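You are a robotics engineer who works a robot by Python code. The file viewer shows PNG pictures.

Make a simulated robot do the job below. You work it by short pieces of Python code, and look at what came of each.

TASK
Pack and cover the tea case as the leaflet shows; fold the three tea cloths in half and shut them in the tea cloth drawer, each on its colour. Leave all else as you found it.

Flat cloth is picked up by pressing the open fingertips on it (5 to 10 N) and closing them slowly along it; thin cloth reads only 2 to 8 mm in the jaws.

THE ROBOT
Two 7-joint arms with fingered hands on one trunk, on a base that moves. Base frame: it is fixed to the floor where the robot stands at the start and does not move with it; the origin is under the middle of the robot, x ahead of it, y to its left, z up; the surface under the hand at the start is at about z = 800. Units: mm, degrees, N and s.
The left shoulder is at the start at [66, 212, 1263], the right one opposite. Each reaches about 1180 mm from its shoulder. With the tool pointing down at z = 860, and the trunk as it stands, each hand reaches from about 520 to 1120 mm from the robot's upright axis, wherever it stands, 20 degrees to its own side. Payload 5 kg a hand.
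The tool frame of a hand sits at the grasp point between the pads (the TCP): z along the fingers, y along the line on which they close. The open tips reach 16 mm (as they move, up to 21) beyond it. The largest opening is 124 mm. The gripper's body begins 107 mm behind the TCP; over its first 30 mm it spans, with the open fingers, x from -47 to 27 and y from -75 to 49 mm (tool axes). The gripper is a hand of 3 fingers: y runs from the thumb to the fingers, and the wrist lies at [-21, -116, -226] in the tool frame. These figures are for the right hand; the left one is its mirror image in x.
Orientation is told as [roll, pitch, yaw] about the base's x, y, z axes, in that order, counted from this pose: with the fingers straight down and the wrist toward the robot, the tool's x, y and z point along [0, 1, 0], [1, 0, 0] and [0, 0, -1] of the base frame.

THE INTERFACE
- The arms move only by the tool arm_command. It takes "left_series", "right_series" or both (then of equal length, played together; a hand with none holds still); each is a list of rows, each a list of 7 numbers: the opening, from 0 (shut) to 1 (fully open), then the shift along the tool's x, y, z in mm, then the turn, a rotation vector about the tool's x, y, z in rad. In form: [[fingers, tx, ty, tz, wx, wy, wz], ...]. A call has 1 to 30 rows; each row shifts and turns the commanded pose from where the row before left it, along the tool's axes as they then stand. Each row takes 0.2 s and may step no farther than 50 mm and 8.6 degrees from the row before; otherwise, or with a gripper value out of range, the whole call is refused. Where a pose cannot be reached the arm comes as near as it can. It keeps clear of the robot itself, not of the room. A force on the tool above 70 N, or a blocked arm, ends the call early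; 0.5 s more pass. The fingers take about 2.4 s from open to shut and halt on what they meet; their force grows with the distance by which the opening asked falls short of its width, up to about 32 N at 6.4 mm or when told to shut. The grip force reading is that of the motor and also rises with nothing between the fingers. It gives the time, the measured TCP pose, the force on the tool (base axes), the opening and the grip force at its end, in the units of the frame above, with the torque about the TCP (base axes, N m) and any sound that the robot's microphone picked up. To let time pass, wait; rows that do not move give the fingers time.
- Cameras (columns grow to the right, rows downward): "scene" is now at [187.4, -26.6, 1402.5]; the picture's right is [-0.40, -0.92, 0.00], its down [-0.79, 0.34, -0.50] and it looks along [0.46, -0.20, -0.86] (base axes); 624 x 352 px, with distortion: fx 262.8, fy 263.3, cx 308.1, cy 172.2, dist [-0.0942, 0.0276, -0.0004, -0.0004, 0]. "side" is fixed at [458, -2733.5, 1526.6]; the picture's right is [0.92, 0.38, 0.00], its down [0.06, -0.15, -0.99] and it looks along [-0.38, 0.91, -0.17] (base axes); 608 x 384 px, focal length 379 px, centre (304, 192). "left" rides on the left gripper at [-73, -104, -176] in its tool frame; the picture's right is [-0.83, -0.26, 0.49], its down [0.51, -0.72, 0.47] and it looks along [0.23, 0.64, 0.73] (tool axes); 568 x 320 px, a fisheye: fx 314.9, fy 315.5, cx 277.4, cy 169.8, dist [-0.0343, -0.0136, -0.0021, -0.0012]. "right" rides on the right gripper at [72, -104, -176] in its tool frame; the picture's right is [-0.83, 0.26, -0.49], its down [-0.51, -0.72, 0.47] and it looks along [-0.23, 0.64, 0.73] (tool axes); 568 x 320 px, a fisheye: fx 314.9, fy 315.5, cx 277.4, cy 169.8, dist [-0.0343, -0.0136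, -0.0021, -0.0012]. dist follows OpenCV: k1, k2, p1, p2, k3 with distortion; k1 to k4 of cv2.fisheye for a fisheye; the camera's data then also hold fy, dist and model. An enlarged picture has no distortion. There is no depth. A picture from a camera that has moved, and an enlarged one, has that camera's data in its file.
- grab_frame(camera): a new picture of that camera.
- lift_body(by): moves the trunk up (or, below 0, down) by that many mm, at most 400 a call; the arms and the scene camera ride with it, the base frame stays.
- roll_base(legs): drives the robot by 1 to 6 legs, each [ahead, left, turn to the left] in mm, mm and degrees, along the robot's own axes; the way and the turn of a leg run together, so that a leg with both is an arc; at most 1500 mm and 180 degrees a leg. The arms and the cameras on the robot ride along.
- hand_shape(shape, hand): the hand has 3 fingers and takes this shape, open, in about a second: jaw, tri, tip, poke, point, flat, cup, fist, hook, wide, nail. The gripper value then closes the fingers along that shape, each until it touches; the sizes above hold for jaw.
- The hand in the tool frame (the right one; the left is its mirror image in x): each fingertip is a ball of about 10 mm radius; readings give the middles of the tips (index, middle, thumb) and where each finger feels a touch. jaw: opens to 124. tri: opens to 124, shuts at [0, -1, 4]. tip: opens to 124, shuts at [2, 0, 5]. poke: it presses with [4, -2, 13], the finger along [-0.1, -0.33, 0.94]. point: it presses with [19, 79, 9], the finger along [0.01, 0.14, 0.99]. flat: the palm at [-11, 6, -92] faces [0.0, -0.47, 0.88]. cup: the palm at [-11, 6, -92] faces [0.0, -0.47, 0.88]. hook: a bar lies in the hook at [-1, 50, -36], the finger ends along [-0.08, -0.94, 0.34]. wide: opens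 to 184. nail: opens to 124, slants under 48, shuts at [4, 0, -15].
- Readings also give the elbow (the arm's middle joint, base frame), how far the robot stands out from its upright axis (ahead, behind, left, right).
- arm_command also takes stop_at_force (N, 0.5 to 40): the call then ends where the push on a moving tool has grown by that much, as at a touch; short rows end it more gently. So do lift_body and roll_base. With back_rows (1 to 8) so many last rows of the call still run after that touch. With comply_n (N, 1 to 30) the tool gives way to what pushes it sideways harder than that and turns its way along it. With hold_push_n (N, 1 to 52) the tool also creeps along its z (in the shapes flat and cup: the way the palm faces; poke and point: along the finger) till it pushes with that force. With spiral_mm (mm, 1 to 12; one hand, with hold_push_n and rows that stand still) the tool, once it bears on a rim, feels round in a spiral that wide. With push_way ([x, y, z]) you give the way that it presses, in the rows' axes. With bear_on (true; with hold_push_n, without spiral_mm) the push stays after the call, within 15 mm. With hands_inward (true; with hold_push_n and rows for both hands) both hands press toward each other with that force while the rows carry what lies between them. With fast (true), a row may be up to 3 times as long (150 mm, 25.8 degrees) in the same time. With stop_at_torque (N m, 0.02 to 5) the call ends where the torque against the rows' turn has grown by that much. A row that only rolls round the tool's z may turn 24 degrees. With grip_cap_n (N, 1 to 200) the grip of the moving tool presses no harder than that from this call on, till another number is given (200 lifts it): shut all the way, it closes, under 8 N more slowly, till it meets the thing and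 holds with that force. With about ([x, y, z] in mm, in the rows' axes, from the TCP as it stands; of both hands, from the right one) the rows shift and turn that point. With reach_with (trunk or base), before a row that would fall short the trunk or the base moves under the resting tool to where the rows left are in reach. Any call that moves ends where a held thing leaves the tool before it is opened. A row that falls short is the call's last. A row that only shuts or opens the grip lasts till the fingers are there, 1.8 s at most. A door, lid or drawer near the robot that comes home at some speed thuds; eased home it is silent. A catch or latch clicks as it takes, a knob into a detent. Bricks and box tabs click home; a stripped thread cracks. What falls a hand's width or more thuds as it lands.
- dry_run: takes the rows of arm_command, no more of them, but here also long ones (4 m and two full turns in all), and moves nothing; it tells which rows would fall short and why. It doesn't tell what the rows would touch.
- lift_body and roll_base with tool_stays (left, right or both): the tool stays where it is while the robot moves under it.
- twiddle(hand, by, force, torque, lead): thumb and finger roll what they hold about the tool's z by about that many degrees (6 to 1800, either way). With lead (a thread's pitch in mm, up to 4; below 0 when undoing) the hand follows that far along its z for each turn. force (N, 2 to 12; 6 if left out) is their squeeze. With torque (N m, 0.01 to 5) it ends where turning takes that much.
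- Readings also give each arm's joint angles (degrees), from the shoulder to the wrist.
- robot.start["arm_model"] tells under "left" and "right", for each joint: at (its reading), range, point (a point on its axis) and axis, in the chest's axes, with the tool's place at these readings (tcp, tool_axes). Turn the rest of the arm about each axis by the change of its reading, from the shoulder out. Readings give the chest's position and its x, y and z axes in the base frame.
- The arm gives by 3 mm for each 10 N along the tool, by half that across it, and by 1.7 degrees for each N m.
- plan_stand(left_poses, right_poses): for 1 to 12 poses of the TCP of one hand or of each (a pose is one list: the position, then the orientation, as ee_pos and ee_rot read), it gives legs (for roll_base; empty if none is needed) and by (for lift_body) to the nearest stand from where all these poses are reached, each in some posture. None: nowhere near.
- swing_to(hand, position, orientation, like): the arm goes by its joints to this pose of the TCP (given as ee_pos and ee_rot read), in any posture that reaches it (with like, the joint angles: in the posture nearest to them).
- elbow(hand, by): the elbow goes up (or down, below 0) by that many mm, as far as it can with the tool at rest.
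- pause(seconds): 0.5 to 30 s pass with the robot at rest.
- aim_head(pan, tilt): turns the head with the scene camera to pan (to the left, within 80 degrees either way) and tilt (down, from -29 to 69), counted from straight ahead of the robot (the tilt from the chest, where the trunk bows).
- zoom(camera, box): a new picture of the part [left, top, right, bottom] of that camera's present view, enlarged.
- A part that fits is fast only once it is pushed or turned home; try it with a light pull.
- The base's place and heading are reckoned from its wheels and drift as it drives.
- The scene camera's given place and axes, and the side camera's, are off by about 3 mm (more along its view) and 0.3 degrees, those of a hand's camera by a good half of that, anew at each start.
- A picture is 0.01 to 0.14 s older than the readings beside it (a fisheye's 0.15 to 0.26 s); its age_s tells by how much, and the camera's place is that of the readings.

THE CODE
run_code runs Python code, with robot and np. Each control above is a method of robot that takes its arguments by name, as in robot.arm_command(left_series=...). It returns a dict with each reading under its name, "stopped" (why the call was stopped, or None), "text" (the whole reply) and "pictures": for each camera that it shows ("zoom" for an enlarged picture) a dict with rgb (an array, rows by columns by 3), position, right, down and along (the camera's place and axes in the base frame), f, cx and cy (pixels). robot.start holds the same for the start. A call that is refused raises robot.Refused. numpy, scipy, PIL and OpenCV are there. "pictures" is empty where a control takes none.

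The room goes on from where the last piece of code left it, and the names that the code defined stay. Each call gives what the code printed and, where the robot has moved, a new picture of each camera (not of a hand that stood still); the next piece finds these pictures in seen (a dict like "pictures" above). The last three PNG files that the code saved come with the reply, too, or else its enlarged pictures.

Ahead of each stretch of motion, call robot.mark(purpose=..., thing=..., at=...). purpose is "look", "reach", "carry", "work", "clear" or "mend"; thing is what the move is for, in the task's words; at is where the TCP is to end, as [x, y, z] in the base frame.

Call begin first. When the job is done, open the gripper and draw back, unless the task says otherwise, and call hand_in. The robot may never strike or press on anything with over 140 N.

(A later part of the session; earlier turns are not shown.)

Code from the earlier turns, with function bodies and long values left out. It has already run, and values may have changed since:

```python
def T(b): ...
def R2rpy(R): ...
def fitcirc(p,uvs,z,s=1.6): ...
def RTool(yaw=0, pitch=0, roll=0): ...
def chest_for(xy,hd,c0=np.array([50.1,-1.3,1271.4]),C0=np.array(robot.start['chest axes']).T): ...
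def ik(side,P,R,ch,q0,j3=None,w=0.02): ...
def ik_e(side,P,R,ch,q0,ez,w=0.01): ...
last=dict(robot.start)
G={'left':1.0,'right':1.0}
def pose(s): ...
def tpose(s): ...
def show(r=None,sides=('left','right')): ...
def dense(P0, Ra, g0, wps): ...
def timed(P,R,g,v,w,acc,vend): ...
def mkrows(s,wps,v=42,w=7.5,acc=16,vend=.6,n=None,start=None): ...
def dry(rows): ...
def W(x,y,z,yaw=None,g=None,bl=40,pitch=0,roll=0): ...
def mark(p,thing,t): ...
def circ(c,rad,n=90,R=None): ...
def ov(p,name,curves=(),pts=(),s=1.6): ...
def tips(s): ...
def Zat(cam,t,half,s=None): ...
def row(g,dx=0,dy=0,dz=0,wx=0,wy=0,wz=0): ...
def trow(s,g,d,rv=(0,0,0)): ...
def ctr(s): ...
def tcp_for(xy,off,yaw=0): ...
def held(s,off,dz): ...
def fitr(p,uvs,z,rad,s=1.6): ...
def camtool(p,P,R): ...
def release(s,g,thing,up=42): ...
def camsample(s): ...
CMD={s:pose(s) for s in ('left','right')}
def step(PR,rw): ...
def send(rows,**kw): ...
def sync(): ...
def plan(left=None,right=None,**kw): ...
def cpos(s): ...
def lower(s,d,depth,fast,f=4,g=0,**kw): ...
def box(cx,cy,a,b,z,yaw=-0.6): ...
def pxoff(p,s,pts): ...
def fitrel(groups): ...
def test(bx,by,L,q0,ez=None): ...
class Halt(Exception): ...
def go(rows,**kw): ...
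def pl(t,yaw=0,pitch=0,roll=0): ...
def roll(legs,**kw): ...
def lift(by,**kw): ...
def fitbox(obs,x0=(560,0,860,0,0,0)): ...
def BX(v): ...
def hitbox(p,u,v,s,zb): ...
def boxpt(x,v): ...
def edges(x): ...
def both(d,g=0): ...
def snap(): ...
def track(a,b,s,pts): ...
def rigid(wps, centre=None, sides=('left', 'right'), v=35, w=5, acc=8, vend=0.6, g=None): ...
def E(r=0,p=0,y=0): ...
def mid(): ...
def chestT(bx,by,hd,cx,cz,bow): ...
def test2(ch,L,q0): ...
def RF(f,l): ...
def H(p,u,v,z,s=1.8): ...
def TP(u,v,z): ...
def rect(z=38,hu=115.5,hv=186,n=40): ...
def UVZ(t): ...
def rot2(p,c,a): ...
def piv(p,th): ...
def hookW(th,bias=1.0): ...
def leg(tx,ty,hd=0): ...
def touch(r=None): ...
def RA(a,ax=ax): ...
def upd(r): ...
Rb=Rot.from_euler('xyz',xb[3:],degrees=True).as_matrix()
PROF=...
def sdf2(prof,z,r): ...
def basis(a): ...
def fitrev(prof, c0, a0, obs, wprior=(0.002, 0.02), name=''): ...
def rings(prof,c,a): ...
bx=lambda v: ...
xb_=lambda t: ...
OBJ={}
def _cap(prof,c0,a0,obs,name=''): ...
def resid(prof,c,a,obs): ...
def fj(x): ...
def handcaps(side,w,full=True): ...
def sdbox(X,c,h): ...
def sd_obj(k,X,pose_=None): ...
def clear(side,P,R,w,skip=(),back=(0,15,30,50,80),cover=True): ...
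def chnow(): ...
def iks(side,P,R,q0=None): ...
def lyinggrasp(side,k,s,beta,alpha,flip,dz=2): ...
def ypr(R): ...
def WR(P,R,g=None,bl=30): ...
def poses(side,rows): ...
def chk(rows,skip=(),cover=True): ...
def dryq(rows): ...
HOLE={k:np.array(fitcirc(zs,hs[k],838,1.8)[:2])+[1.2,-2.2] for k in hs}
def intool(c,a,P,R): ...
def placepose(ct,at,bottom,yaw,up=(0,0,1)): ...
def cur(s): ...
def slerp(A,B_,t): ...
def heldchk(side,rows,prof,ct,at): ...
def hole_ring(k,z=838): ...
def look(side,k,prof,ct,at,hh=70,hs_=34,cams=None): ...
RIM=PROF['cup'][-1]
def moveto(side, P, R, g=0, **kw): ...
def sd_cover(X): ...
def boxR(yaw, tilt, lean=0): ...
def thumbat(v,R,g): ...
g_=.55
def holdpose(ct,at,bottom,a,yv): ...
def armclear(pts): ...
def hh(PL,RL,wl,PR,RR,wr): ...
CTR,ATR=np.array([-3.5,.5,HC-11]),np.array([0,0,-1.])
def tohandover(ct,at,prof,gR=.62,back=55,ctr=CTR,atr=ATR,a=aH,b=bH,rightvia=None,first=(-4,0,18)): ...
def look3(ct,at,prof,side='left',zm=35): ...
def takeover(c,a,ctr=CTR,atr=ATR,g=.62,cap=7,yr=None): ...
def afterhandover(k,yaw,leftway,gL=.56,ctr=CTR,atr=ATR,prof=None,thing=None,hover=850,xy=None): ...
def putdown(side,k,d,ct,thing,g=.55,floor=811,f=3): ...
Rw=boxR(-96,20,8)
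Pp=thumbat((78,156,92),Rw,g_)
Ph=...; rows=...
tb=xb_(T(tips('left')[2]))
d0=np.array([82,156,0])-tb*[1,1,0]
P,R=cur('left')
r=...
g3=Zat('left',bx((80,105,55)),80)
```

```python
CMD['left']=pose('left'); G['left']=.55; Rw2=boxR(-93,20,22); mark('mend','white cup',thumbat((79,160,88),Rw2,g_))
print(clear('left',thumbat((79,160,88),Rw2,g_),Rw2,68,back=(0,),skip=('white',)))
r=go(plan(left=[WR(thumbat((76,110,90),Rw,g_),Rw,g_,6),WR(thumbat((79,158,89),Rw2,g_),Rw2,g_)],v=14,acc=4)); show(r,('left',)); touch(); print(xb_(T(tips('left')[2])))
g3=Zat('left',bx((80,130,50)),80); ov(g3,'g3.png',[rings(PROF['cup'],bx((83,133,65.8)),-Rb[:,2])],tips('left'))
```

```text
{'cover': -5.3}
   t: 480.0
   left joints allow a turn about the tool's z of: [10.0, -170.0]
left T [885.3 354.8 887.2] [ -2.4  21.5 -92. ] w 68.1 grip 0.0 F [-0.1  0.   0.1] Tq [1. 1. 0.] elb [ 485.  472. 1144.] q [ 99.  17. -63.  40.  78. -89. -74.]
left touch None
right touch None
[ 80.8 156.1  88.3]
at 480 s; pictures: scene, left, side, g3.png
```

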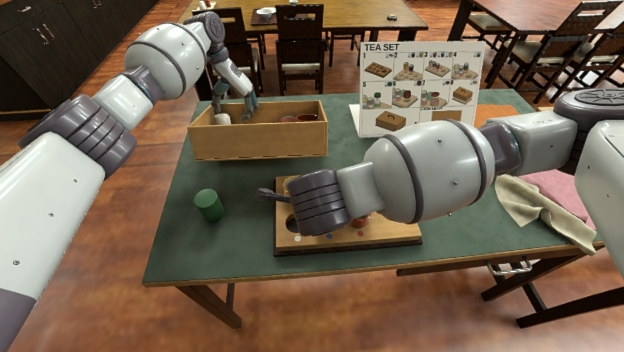

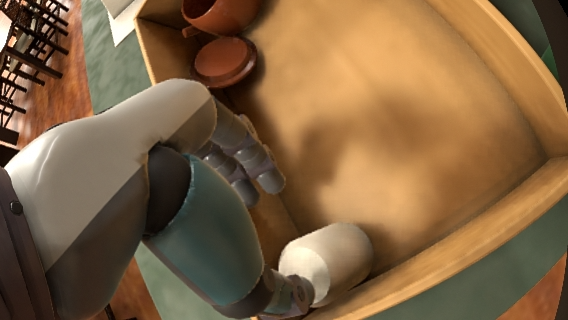

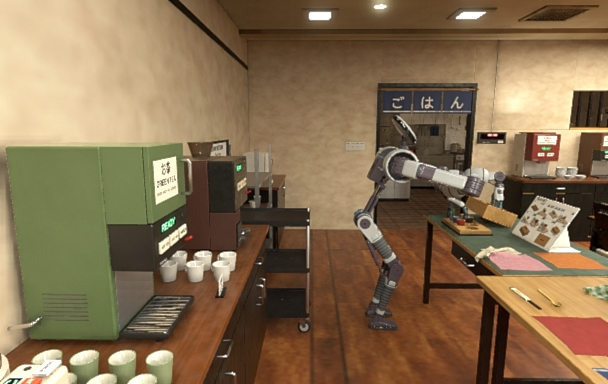

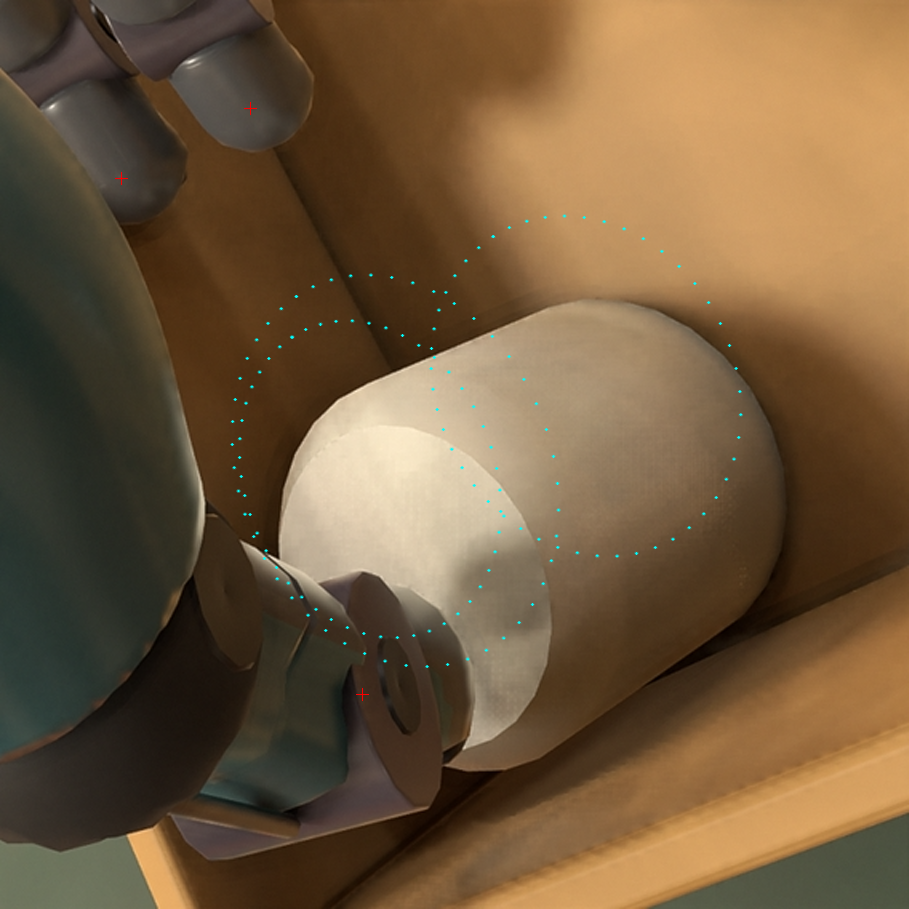

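```python
ob_=[(g3,1.6,[(282,520),(320,455),(385,426),(470,455),(535,540),(551,630),(525,715),(480,745)],PROF['cup'][0]),(g3,1.6,[(345,397),(450,351),(560,305),(630,302),(720,355),(780,460),(780,560),(740,618),(640,688),(545,754)])]
c,a=fitrev(PROF['cup'],*OBJ['white'],ob_,wprior=(.002,1),name='white'); print(xb_(c)); OBJ['white']=(c,a); wc=xb_(c)
g3_=.44
for yw in (-100,-108):
  Rw3=boxR(yw,18,42)
  for v in [(wc[0]-1,wc[1]+11,88),(wc[0]-1,wc[1]+11,76),(wc[0]-5,wc[1]-30,76)]:
    P=thumbat(v,Rw3,g3_); q,e,pts=iks('left',P,Rw3); print(v,P.round(0),clear('left',P,Rw3,g3_*124,back=(0,)),round(e),q.round(0),[xb_(P+Rw3@t) for t in ((-8.5,38,5),(16,38,5))],(Rw3.T@-Rb[:,2]*100).round())
```

```text
white bottom [882.8, 389.1, 877.4] axis [-0.359, -0.003, -0.934] rms 0.26 max 0.5
[ 85.1 148.1  64.9]
(np.float64(84.14630342012114), np.float64(159.0722177422974), 88) [883. 370. 877.] {'cover': -6.6, 'white': 5.0} 0 [103.   7. -74.  25.  69. -95. -81.] [array([ 79.3, 106. ,  33.4]), array([103.1, 102.9,  38.1])] [-19.  68.  71.]
(np.float64(84.14630342012114), np.float64(159.0722177422974), 76) [879. 370. 866.] {'cover': -6.6, 'table': 24.9, 'white': 1.0} 0 [102.   7. -74.  27.  69. -95. -80.] [array([ 79.3, 106. ,  21.4]), array([103.1, 102.9,  26.1])] [-19.  68.  71.]
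(np.float64(80.14630342012114), np.float64(118.0722177422974), 76) [876. 329. 867.] {'cover': -2.6, 'white': 4.5} 0 [102.   5. -74.  27.  69. -95. -77.] [array([75.3, 65. , 21.4]), array([99.1, 61.9, 26.1])] [-19.  68.  71.]
(np.float64(84.14630342012114), np.float64(159.0722177422974), 88) [878. 371. 878.] {'cover': 3.7, 'white': 5.0} 1 [105.  -1. -74.  10.  68. -97. -95.] [array([ 69. , 108.8,  32.7]), array([ 92.7, 103.2,  35. ])] [-10.  70.  71.]
(np.float64(84.14630342012114), np.float64(159.0722177422974), 76) [873. 371. 867.] {'cover': 3.7, 'white': 1.0} 0 [103.   2. -74.  15.  69. -97. -92.] [array([ 69. , 108.8,  20.7]), array([ 92.7, 103.2,  23. ])] [-10.  70.  71.]
(np.float64(80.14630342012114), np.float64(118.0722177422974), 76) [871. 330. 868.] {'cover': 7.7, 'white': 4.5} 0 [103.  -1. -74.  15.  69. -97. -90.] [array([65. , 67.8, 20.7]), array([88.7, 62.2, 23. ])] [-10.  70.  71.]
at 480 s; pictures: none, as the robot has not moved
```

```python
g3_=.47; Rw3=boxR(-104,24,36); v0=np.array([wc[0]-1,wc[1]+12,83])
for v in [v0,v0-[0,0,8],v0-[4,40,8]]:
    P=thumbat(v,Rw3,g3_); q,e,pts=iks('left',P,Rw3); print(v,P.round(0),clear('left',P,Rw3,g3_*124,back=(0,)),round(e),q.round(0),[xb_(P+Rw3@t) for t in ((-8.5,40,5),(16,40,5))],(Rw3.T@-Rb[:,2]*100).round())
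CMD['left']=pose('left'); rows=plan(left=[WR(thumbat(v0,Rw3,g3_),Rw3,g3_)],v=10,w=4); dryq(rows); chk(rows)
r=go(rows,stop_at_force=4); show(r,('left',)); tb=xb_(T(tips('left')[2])); print(tb); d0=v0-tb
r=send({'left':[trow('left',g3_,Rb@[d0[0],d0[1],-2])]+[trow('left',g3_,Rb@[0,0,-2])]*6},stop_at_force=2); show(r,('left',)); touch(); print(xb_(T(tips('left')[2])))
g3=Zat('left',bx((80,135,50)),80); ov(g3,'g3.png',[rings(PROF['cup'],*OBJ['white'])],tips('left'))
```

```text
[ 84.1 160.1  83. ] [880. 368. 874.] {'cover': -4.3, 'white': 8.0} 0 [100.  14. -71.  39.  71. -93. -79.] [array([ 77.7, 100.4,  29.9]), array([100.8,  95.6,  36.4])] [-26.  62.  74.]
[ 84.1 160.1  75. ] [877. 368. 867.] {'cover': -4.3, 'white': 0.0} 0 [100.  14. -71.  40.  71. -93. -79.] [array([ 77.7, 100.4,  21.9]), array([100.8,  95.6,  28.4])] [-26.  62.  74.]
[ 80.1 120.1  75. ] [875. 328. 868.] {'cover': -0.3, 'white': 2.5} 0 [100.  12. -71.  40.  71. -93. -76.] [array([73.7, 60.4, 21.9]), array([96.8, 55.6, 28.4])] [-26.  62.  74.]
{'left': 5} ['every row is in reach']
left 5 rows; nearest {'cover': (-6.3, 1), 'white': (8.0, 5)}
hand to hand 347 row 5
   t: 481.6
   left joints allow a turn about the tool's z of: [10.0, -210.0]
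left T [880.5 368.8 873. ] [  -6.3   35.8 -103.4] w 59.2 grip 0.1 F [-0.1 -0.3  0.4] Tq [0. 3. 2.] elb [ 493.  448. 1148.] q [100.  14. -70.  39.  70. -93. -79.]
[ 84.6 160.6  82.7]
STOPPED stopped in row 6 (left hand): the force on the tool changed by as much as was asked; the commanded pose now lies on the row's line, as far along as the tool got
   t: 483.2
   left joints allow a turn about the tool's z of: [10.0, -210.0]
   stopped in row 6 (left hand): the force on the tool changed by as much as was asked; the commanded pose now lies on the row's line, as far along as the tool got
left T [876.7 368.2 866.9] [  -6.3   36.  -103.5] w 59.2 grip 0.1 F [0.5 0.  1.3] Tq [ 6. -2. -3.] elb [ 489.  450. 1143.] q [ 99.  14. -70.  40.  70. -93. -79.]
left touch [None, None, [-2.2, -34.6, 9.8]]
right touch None
[ 83.5 160.4  76. ]
at 483 s; pictures: scene, left, side, g3.png
```

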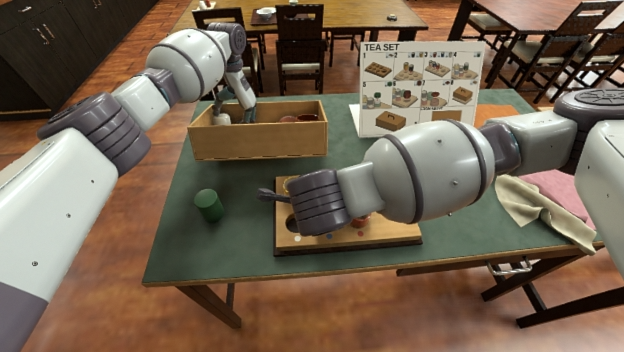

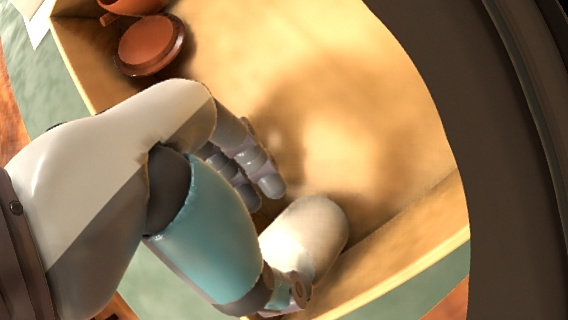

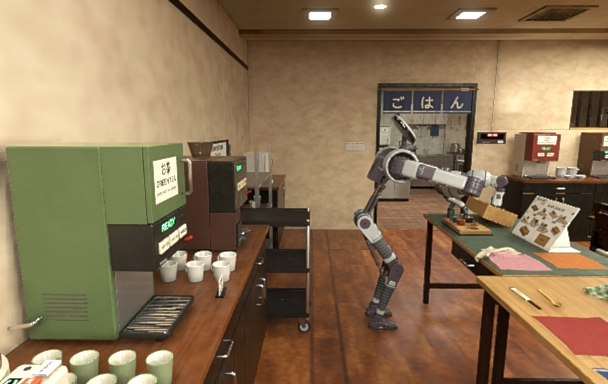

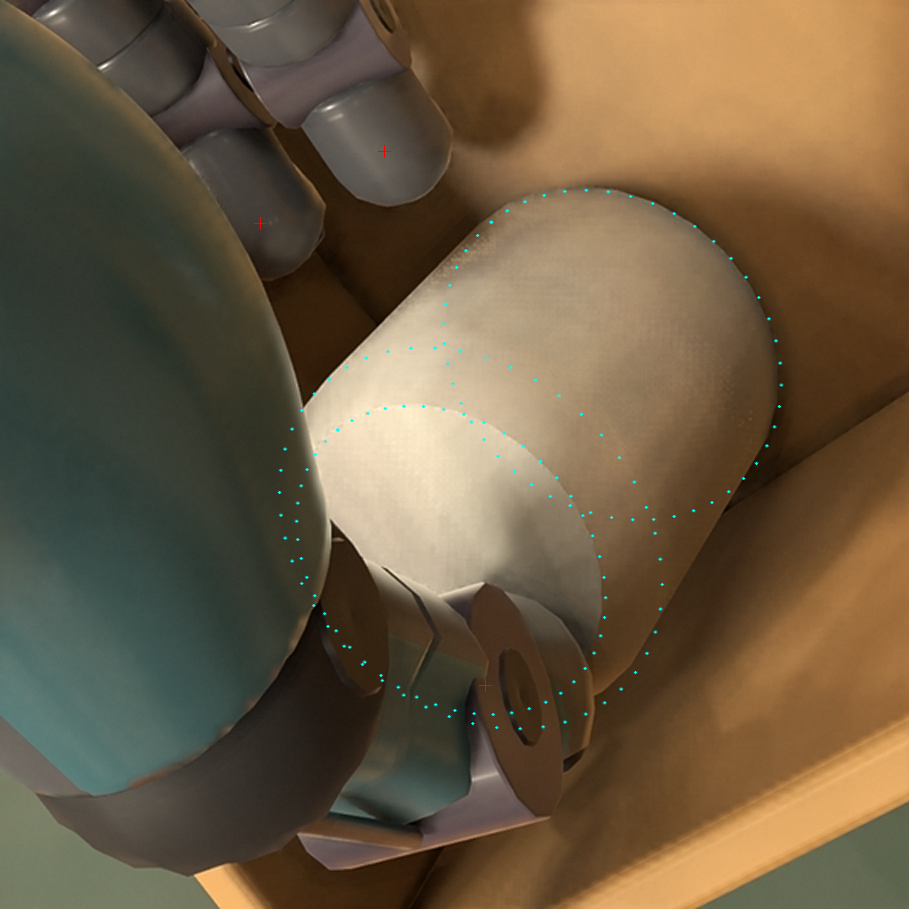

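```python
P,R=cur('left')
r=send({'left':[row(g3_)]+[trow('left',g3_,Rb@[-.3,-d_,0]) for d_ in (2,4,5,5,5,5,5,5,4,2)]},hold_push_n=3,push_way=[float(x) for x in R.T@-Rb[:,2]]); show(r,('left',)); touch(); print(xb_(T(tips('left')[2])))
g3=Zat('left',bx((80,100,50)),80); ov(g3,'g3.png',[rings(PROF['cup'],bx((82,106,65)),-Rb[:,2])],tips('left'))
```

```text
t: 485.7
   left joints allow a turn about the tool's z of: [10.0, -190.0]
left T [875.2 326.7 868.7] [  -6.5   35.9 -103.4] w 58.7 grip 0.0 F [2.2 1.4 3.2] Tq [ 7.  1. -5.] elb [ 492.  424. 1143.] q [ 99.  11. -70.  40.  69. -93. -76.]
left touch [None, None, [-1.9, -34.7, 9.5]]
right touch None
[ 79.8 118.6  75.1]
at 486 s; pictures: scene, left, side, g3.png
```

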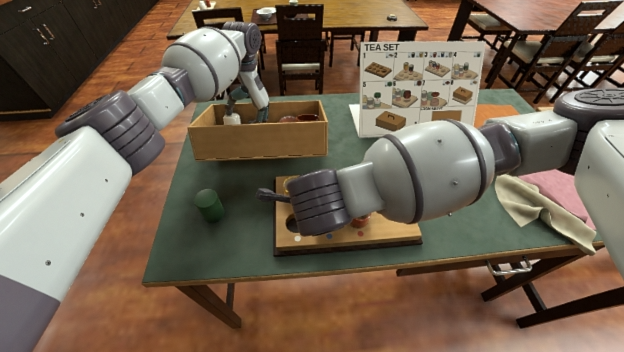

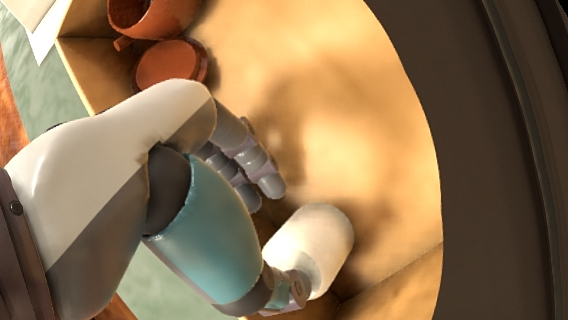

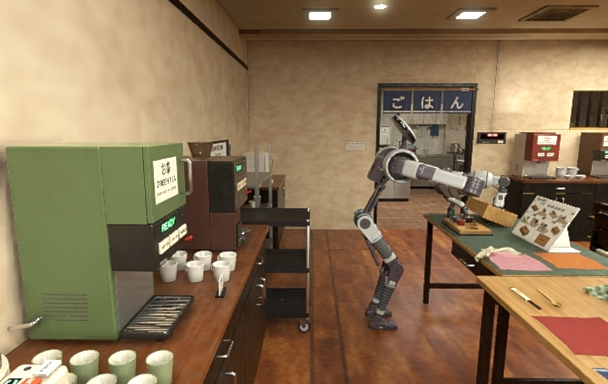

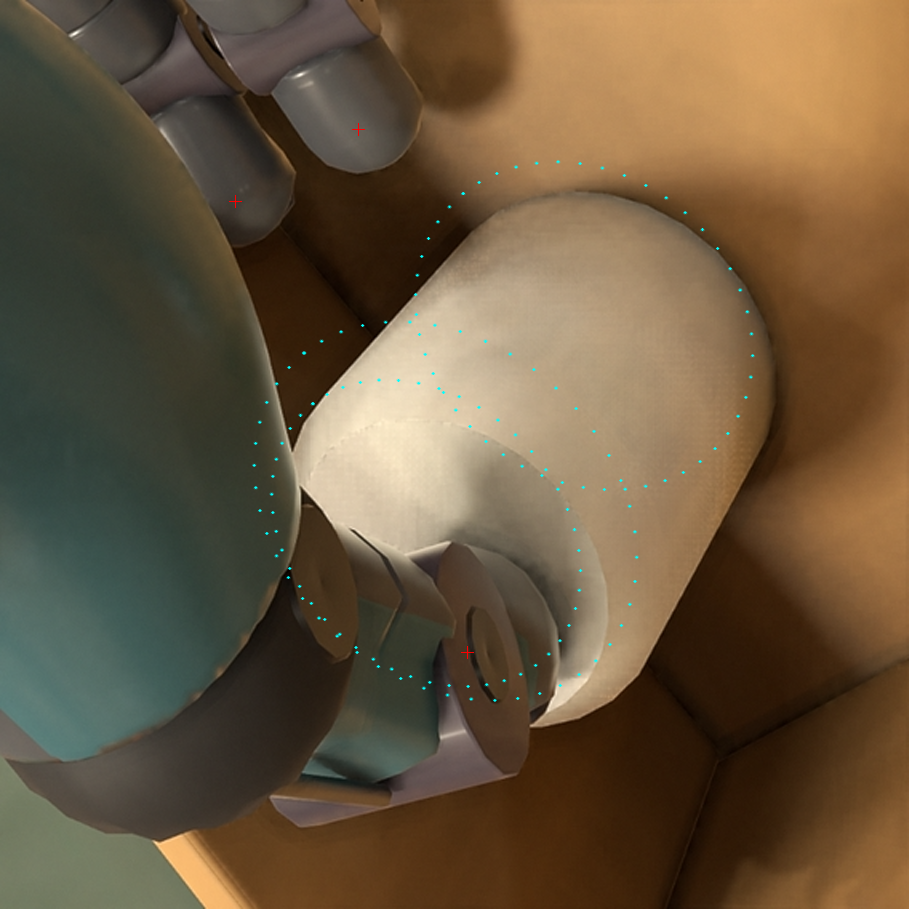

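```python
ob_=[(g3,1.6,[(312,475),(350,433),(420,419),(510,450),(580,525),(607,620),(590,675)],PROF['cup'][0]),(g3,1.6,[(310,415),(400,310),(490,216),(580,191),(680,220),(750,295),(775,385),(760,455),(700,565),(640,673)])]
c,a=fitrev(PROF['cup'],bx((81,112,65)),-Rb[:,2],ob_,wprior=(.002,1),name='white'); wc=xb_(c); print(wc); OBJ['white']=(c,a)
Rw4=boxR(-90,20,3); g4=.535; tb=xb_(T(tips('left')[2])); vg=np.array([wc[0]-1,wc[1]+42.5,50.5])
print(clear('left',thumbat(vg,Rw4,g4),Rw4,g4*124,back=(0,)))
CMD['left']=pose('left'); G['left']=g3_; mark('reach','white cup',thumbat(vg,Rw4,g4))
rows=plan(left=[WR(thumbat(tb+[0,0,10],Rw3,g3_),Rw3,g3_,4),WR(thumbat((78,wc[1]+25,90),slerp(Rw3,Rw4,.6),.52),slerp(Rw3,Rw4,.6),.52,10),WR(thumbat(vg+[-2,0,32],Rw4,g4),Rw4,g4,8),WR(thumbat(vg,Rw4,g4),Rw4,g4)],v=10,w=5,acc=4); chk(rows); dryq(rows)
```

```text
white bottom [881.6, 352.8, 878.1] axis [-0.364, -0.008, -0.931] rms 0.23 max 0.5
[ 82.9 111.8  64.8]
{'cover': -2.6, 'white': 5.5}
left 14 rows; nearest {'cover': (-2.6, 14), 'white': (4.4, 1)}
hand to hand 320 row 1
{'left': 14} ['every row is in reach']
at 486 s; pictures: scene, side
```

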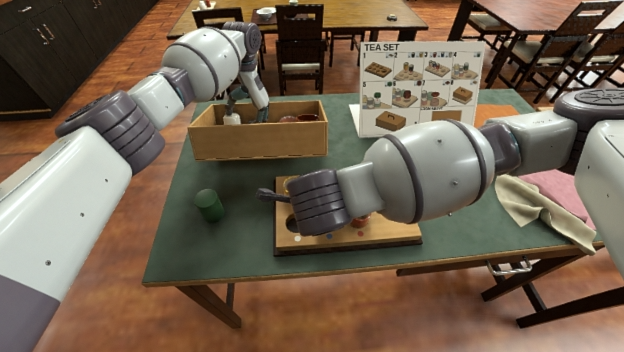

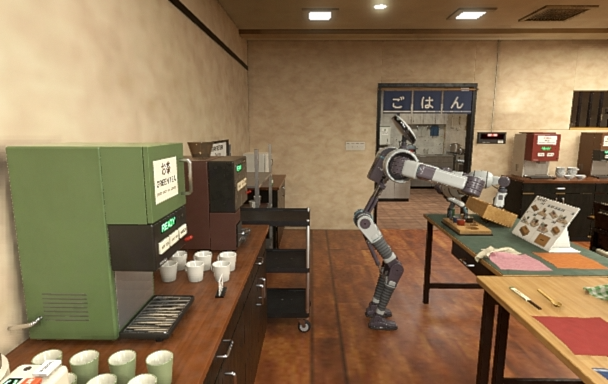

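```python
r=send(rows,stop_at_force=7); show(r,('left',)); touch(); print([xb_(T(t)) for t in tips('left')])
if not r['stopped']:
    r=go({'left':[row(0),row(0),row(0)]},grip_cap_n=7); show(r,('left',)); touch()
g1=Zat('left',bx((80,110,45)),85); ov(g1,'g1.png',[rings(PROF['cup'],*OBJ['white'])],tips('left'))
```

```text
t: 489.5
   left joints allow a turn about the tool's z of: [20.0, -210.0]
left T [877.  350.2 865.3] [ -1.1   3.  -88.7] w 64.9 grip 0.1 F [-0.1  0.6  0.3] Tq [-3.  1. -3.] elb [ 459.  503. 1097.] q [ 92.  20. -50.  41.  86. -87. -79.]
left touch None
right touch None
[array([77.3, 67.8, 41.5]), array([98.7, 67.6, 49.3]), array([ 83.7, 153.7,  50. ])]
   t: 491.2
   left joints allow a turn about the tool's z of: [20.0, -210.0]
left T [877.1 350.2 865.3] [ -1.1   3.  -88.7] w 45.5 grip 7.2 F [-0.9 -0.2  0.1] Tq [-2.  3.  5.] elb [ 459.  503. 1097.] q [ 92.  20. -50.  41.  86. -87. -79.]
left touch [[-5.8, 25.1, 7.4], [13.1, 23.6, 4.2], [0.4, -26.4, 3.5]]
right touch None
at 491 s; pictures: scene, left, side, g1.png
```

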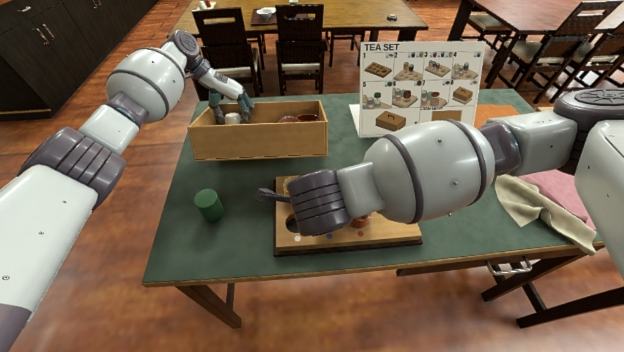

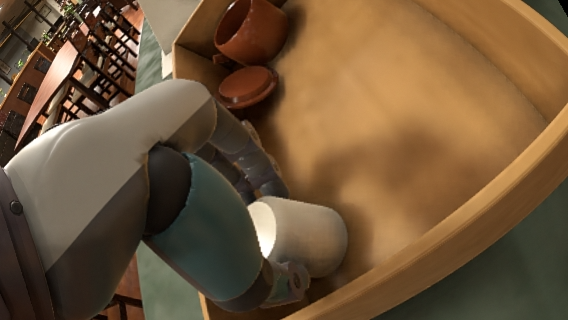

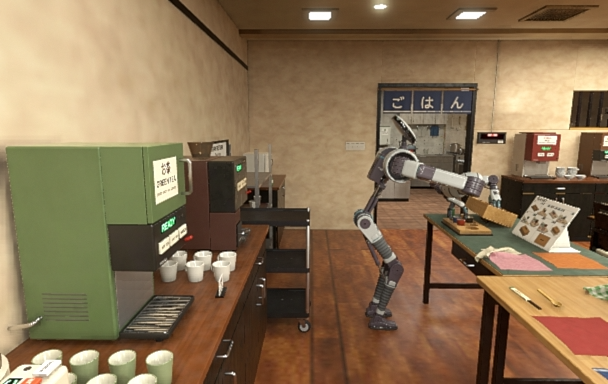

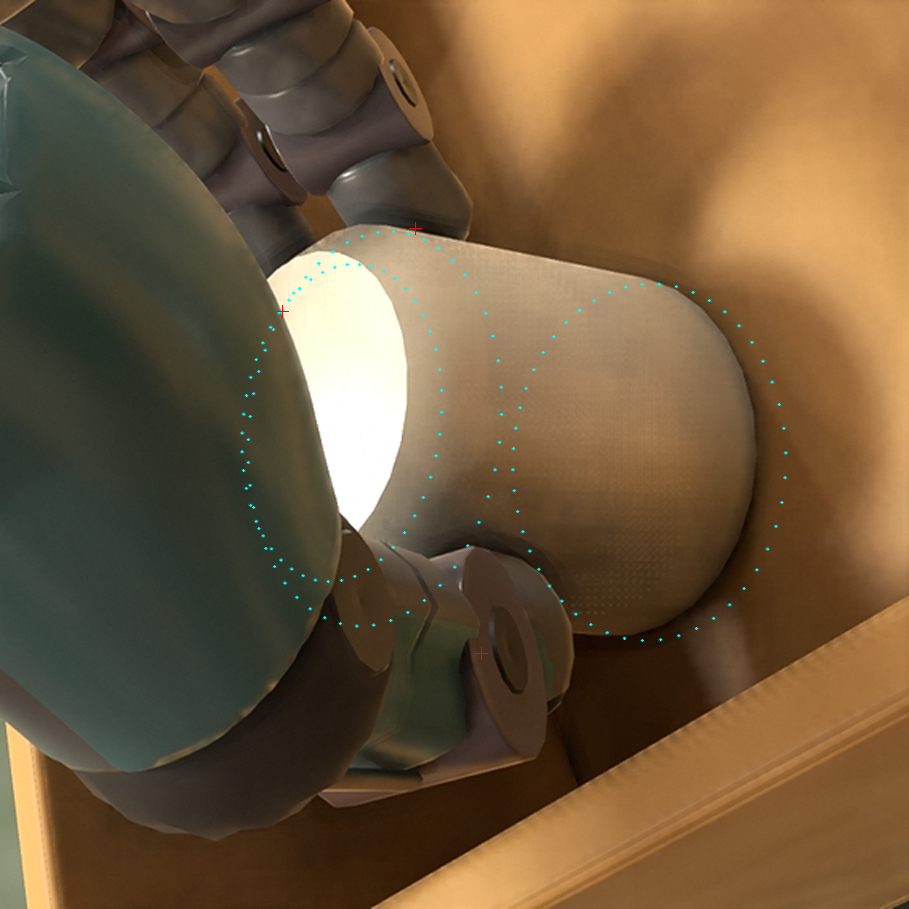

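```python
P,R=cur('left'); OBJ.pop('white'); ctL,atL=intool(bx((87,111,65.8)),-Rb[:,2],P,R); print(ctL,atL*100)
Pr,Rr_=cur('right'); G['right']=.52
rows,PL=tohandover(ctL,atL,PROF['cup'],rightvia=[WR(Pr+[0,0,55],Rr_,.53,20)],first=(-4,-3,18))
mark('carry','white cup',PL)
r=go(rows); show(r); touch()
g1,g2,g3=look3(ctL,atL,PROF['cup'])
```

```text
[  8.5  -2.4 -12.3] [-34.1   4.9  93.9]
left 26 rows; nearest {'cover': (-1.3, 1)}
right 26 rows; nearest {'black': (5.6, 1), 'red': (16.0, 2), 'blue': (4.7, 2)}
hand to hand 65 row 26
held {'cover': (-2.8, 1)}
{'left': 26, 'right': 26} ['every row is in reach']
   t: 496.9
   left joints allow a turn about the tool's z of: [0.0, -170.0]
   right joints allow a turn about the tool's z of: [130.0, -360.0]
left T [ 590.5  117.9 1007.5] [-88.1   4.1  -4.6] w 44.3 grip 6.7 F [ 0.3  0.2 -1.3] Tq [3. 1. 3.] elb [165. 631. 901.] q [ 42.  38. -34. 120.  79. -25.  58.]
right T [ 591.5   26.9 1037.5] [ 67.   38.1 -14.9] w 77.7 grip 0.0 F [ 0.1 -0.6  0.5] Tq [ 1.  1. -1.] elb [ 230. -526. 1214.] q [ 97.  75. -84. 130.  72. -33. 121.]
left touch [[-5.3, 23.8, 6.0], [13.8, 21.9, 4.8], [1.4, -26.1, 4.6]]
right touch None
at 497 s; pictures: scene, right, left, side, g1.png, g2.png, g3.png
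```

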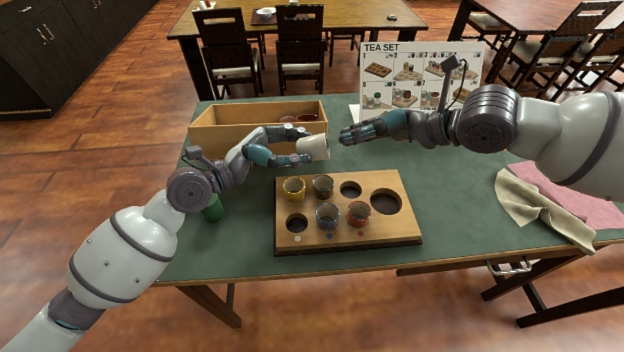

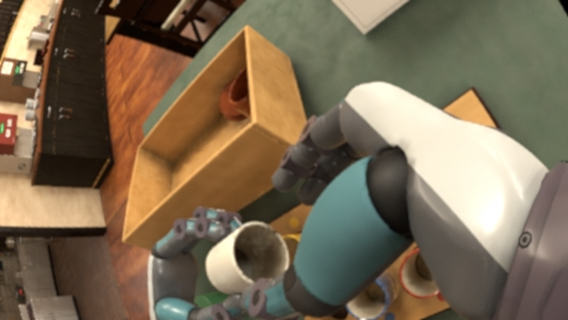

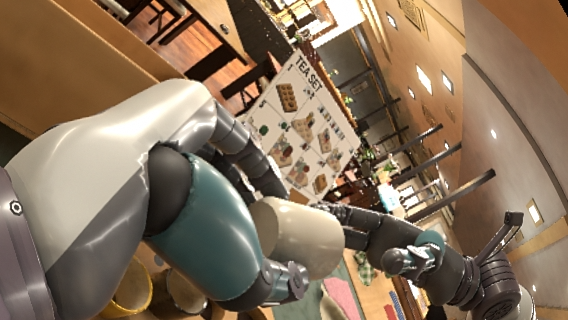

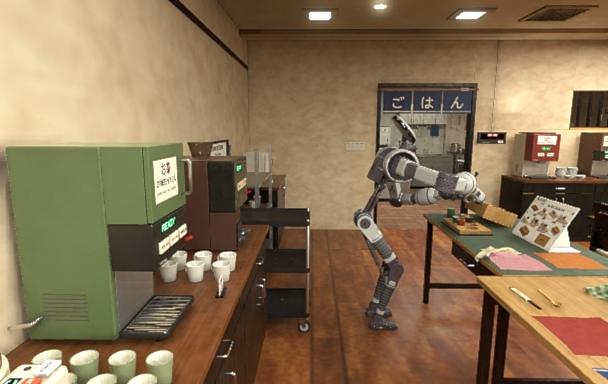

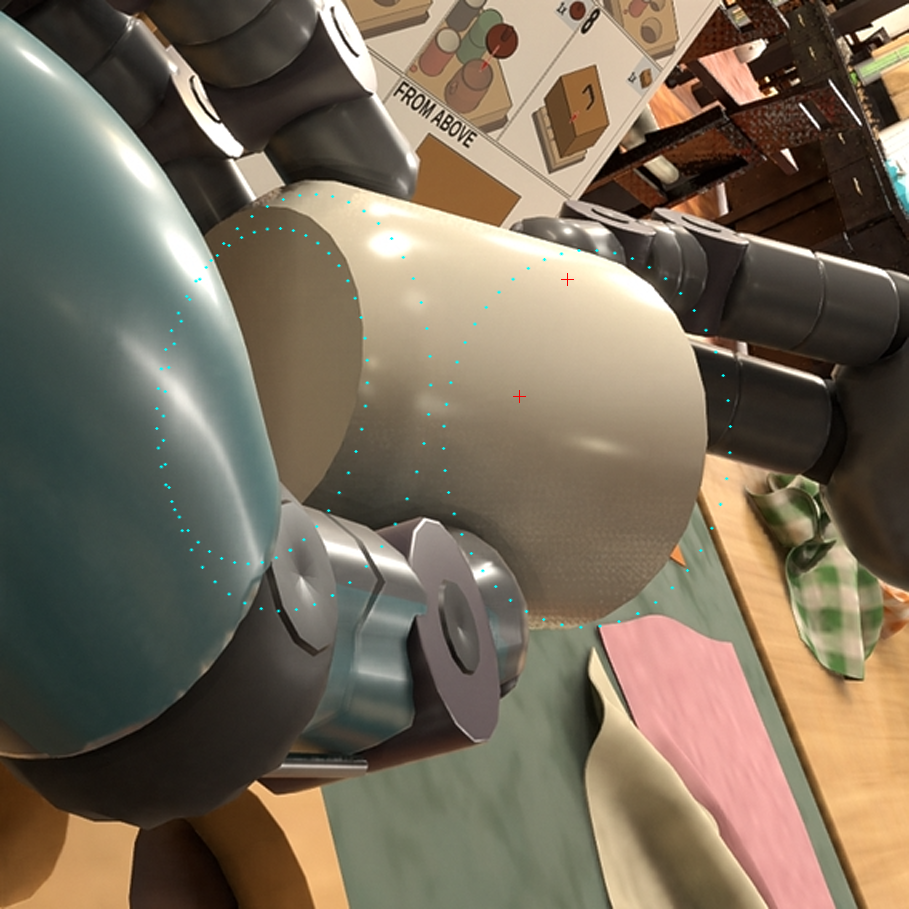

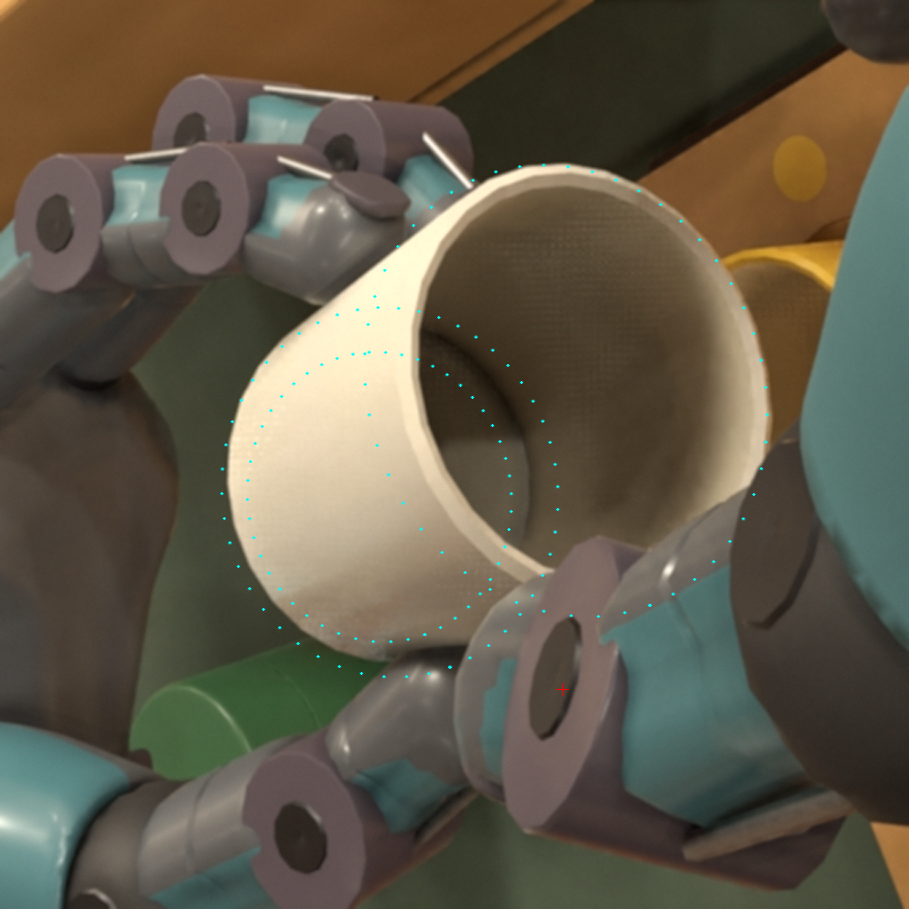

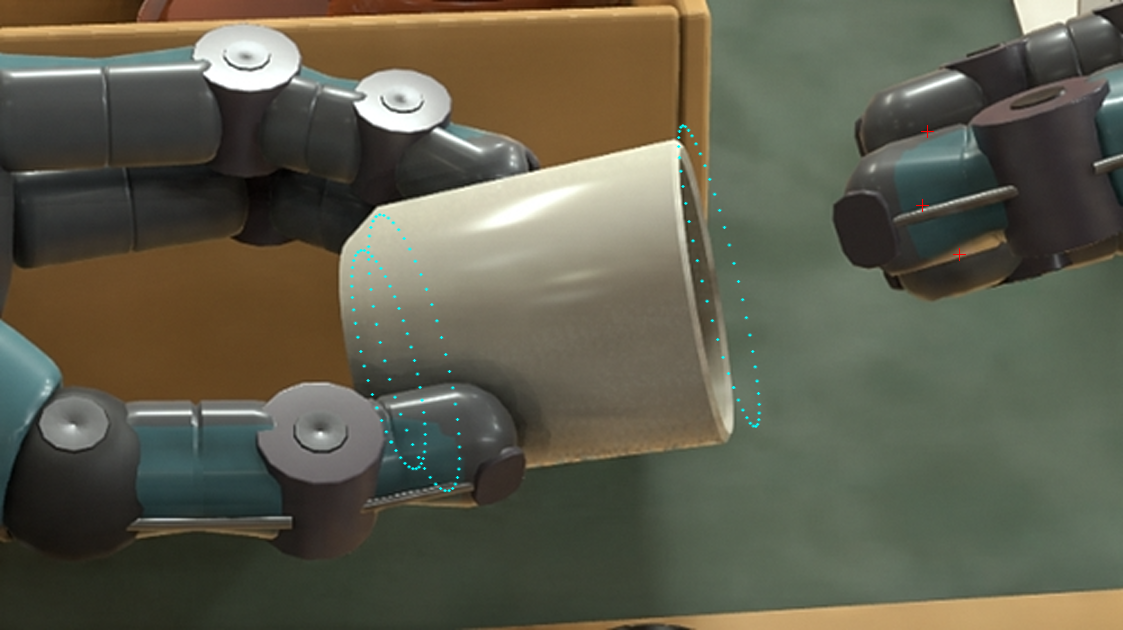

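```python
oL=[(g1,1.6,[(213,245),(270,206),(325,235),(358,305),(358,400),(320,480)],PROF['cup'][0]),(g1,1.6,[(345,183),(470,218),(590,252),(655,295),(698,370),(705,460),(680,545),(625,607),(560,629)])]
oR=[(g2,1.6,[(397,360),(415,265),(470,193),(555,164),(650,187),(725,262),(767,370),(767,445),(412,460),(460,535),(520,580)],RIM),(g2,1.6,[(380,262),(295,330),(245,395),(228,480),(255,575),(330,645)])]
P,R=cur('left'); c0,a0=P+R@ctL,R@atL; print(c0,a0*100)
c,a=fitrev(PROF['cup'],c0,a0,oL+oR,name='both')
mark('reach','white cup',c+a*53)
r=takeover(c,a)
CTC=np.array([3.5,.5,77.5-12])
for yaw in (-60,-45,-30,0):
    P,R=placepose(CTC,ATR,(*HOLE['caddy'],812),yaw); q,e,pts=iks('left',P,R,[64,40,-50,120,24,-90,30]); P2,_=placepose(CTC,ATR,OBJ['caddy'][0],yaw); q2,e2,_=iks('left',P2,R,q)
    print(yaw,clear('left',P,R,70,back=(0,),skip=('caddy',)),round(e),q.round(0),round(e2),q2.round())
```

```text
[588.6 130.6 999.6] [ -0.6 -95.2  30.5]
both bottom [591.1, 131.7, 999.3] axis [-0.041, -0.967, 0.25] rms 0.63 max 1.4
approach [-3.8  2.2 57.9] hh 13.2
{'right': 8} ['every row is in reach']
   t: 500.0
   right joints allow a turn about the tool's z of: [130.0, -360.0]
left T [ 590.9  118.  1007.2] [-88.1   4.1  -4.6] w 43.6 grip 7.1 F [ 0.3 -0.1  0. ] Tq [ 3.  7. -2.] elb [165. 631. 901.] q [ 42.  38. -34. 120.  79. -25.  58.]
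right T [ 591.3   82.7 1014.6] [ 70.9  39.2 -14.3] w 75.4 grip 0.0 F [ 0.5 -0.1 -0.1] Tq [ 1. -0. -2.] elb [ 269. -503. 1176.] q [ 90.  68. -82. 131.  56. -32. 138.]
left touch [[-4.8, 25.0, 5.6], [14.4, 21.5, 5.4], [0.8, -25.4, 3.7]]
right touch None
left to go [ 0.1 -0.6 -2.3]
   t: 502.2
   right joints allow a turn about the tool's z of: [130.0, -360.0]
left T [ 590.4  117.8 1007.3] [-88.2   4.   -4.8] w 43.8 grip 7.1 F [-1.2 -0.3 -0.4] Tq [ 0.  0. -2.] elb [165. 631. 901.] q [ 42.  38. -34. 120.  79. -25.  58.]
right T [ 591.3   82.8 1014.4] [ 70.9  39.2 -14.4] w 44.9 grip 6.8 F [ 1.8  0.  -0.3] Tq [ 1. -0.  1.] elb [ 269. -504. 1177.] q [ 90.  68. -82. 131.  56. -32. 138.]
left touch [[-5.1, 23.8, 6.4], [13.7, 22.2, 4.8], [1.0, -25.9, 3.4]]
right touch [[5.0, 23.0, 4.5], [-15.3, 23.5, 3.5], [-0.5, -28.2, 2.8]]
-60 {'black': 7.3} 0 [ 69.  17. -56. 109.  46. -78.   6.] 0 [ 49.  56. -32. 119.  74. -67. -21.]
-45 {'black': 18.9} 0 [ 68.  16. -58. 112.  35. -82.  22.] 0 [ 48.  58. -33. 124.  63. -64.  -2.]
-30 {'red': 14.9} 0 [ 67.  15. -59. 113.  25. -88.  37.] 0 [ 46.  57. -33. 127.  50. -67.  18.]
0 {'red': 5.3} 0 [  64.    7.  -59.  112.    6. -105.   59.] 0 [ 43.  48. -30. 132.  27. -86.  46.]
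at 502 s; pictures: scene, right, side
```

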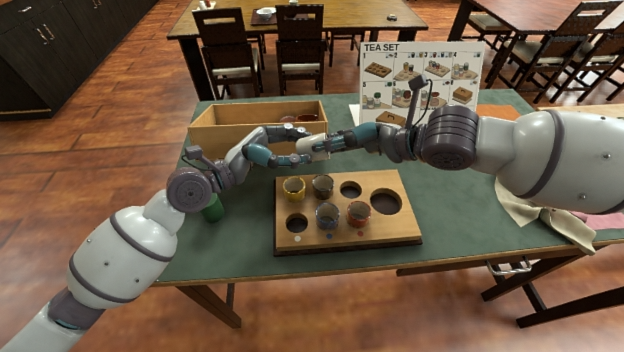

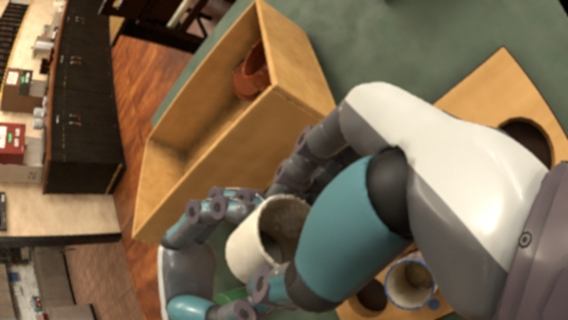

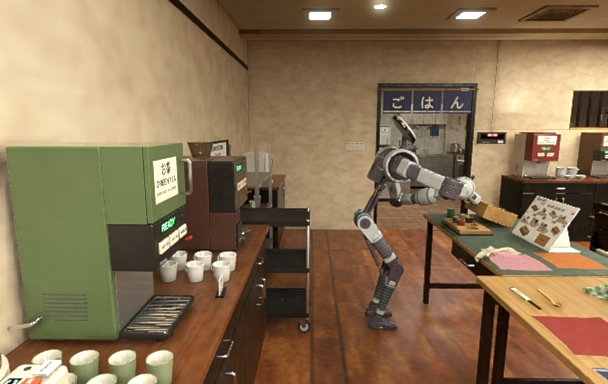

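```python
def afterhandover(k,yaw,leftway,gL=.56,ctr=CTR,atr=ATR,prof=None,hover=850,xy=None,back=12):
    assert last.get('right_touch') and sum(t is not None for t in last['right_touch'])>=2 and last['right_grip_force']>4
    r=send({'left':[row(gL)]}); show(r); touch()
    assert last.get('right_touch') and last['right_grip_force']>4 and not last.get('left_touch')
    sync(); G['left']=gL; G['right']=0; PL,RL=cur('left'); PR,RR=cur('right')
    Ph,Rh=placepose(ctr,atr,(*(HOLE[k] if xy is None else xy),hover),yaw)
    rows=plan(left=[WR(PL-RL[:,2]*50,RL,gL,20)]+leftway(PL,RL),right=[WR(PR-RR[:,2]*back,RR,0,8),WR((.5*PR[0]+.5*Ph[0],.5*(Ph[1]+PR[1])-15,1000),slerp(RR,Rh,.7),0,50),WR(Ph+[0,0,45],Rh,0,20),WR(Ph,Rh,0)],w=6)
    chk(rows); heldchk('right',rows,prof or PROF['cup'],ctr,atr); dryq(rows); return rows,Ph
Pcd,Rcd=placepose(CTC,ATR,OBJ['caddy'][0],-55)
rows,Ph=afterhandover('white',-25,lambda PL,RL:[WR((570,320,1010),slerp(RL,Rcd,.55),.6,60),WR(Pcd+[0,0,95],Rcd,.63,30),WR(Pcd+[0,0,45],Rcd,.63)],gL=.56)
```

```text
t: 503.6
   left joints allow a turn about the tool's z of: [0.0, -170.0]
left T [ 590.8  118.  1007.3] [-88.2   4.   -4.5] w 67.0 grip 0.1 F [-0.7  0.2 -0.3] Tq [1. 4. 0.] elb [165. 631. 901.] q [ 42.  38. -34. 120.  79. -25.  58.]
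right T [ 591.1   82.7 1014.3] [ 70.9  39.2 -14.4] w 44.9 grip 7.0 F [0.7 0.2 0.2] Tq [-3. -1. -4.] elb [ 268. -504. 1182.] q [ 90.  68. -82. 131.  56. -32. 138.]
left touch None
right touch [[4.6, 22.8, 4.4], [-15.2, 23.0, 3.7], [-0.8, -28.5, 2.9]]
left 22 rows; nearest {}
right 22 rows; nearest {'blue': (24.2, 22)}
hand to hand 33 row 1
held {'blue': (20.3, 20)}
{'left': 22, 'right': 22} ['every row is in reach']
at 504 s; pictures: scene, left, side
```

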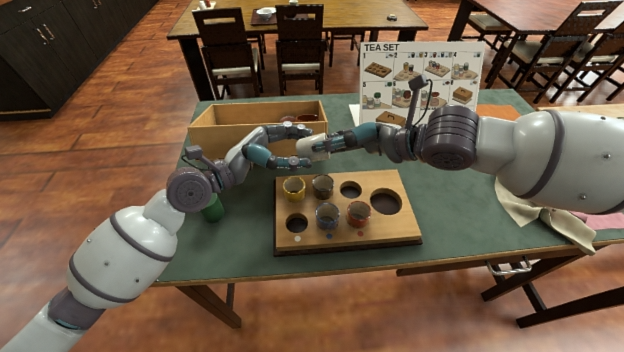

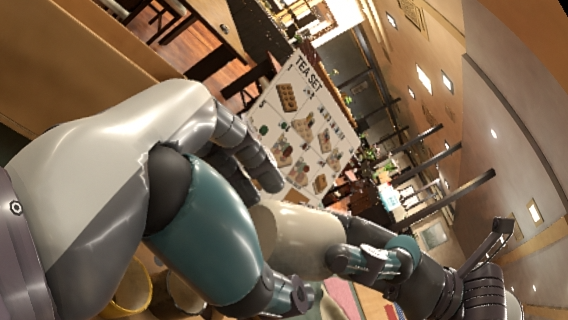

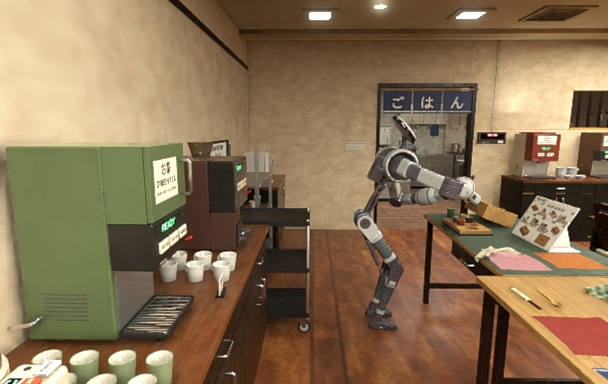

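```python
mark('carry','white cup',Ph-[0,0,38])
r=go(rows); show(r); touch()
g1,g2=look('right','white',PROF['cup'],CTR,ATR,85,26)
g3=Zat('left',OBJ['caddy'][0]+[0,0,55],75); ov(g3,'g3.png',[rings(PROF['caddy'],*OBJ['caddy'])],tips('left'))
```

```text
t: 508.5
   left joints allow a turn about the tool's z of: [180.0, -90.0]
   right joints allow a turn about the tool's z of: [40.0, -100.0]
left T [556.  364.4 910.6] [ -0.3   0.1 -54.8] w 77.7 grip 0.0 F [-0.5 -0.1 -0.8] Tq [3. 2. 4.] elb [ 174.  757. 1061.] q [ 57.  61. -37. 123.  75. -65. -11.]
right T [505.6 148.2 904.5] [  0.2   0.2 -25.1] w 46.4 grip 7.1 F [-0.8 -0.3 -1.3] Tq [-3. -2.  1.] elb [ 517. -230. 1262.] q [ 117.   25. -111.  132.   52. -101.  137.]
left touch None
right touch [[4.8, 22.3, 3.9], [-14.7, 21.9, 3.5], [-1.0, -29.3, 3.4]]
at 509 s; pictures: scene, right, left, side, g1.png, g2.png, g3.png
```

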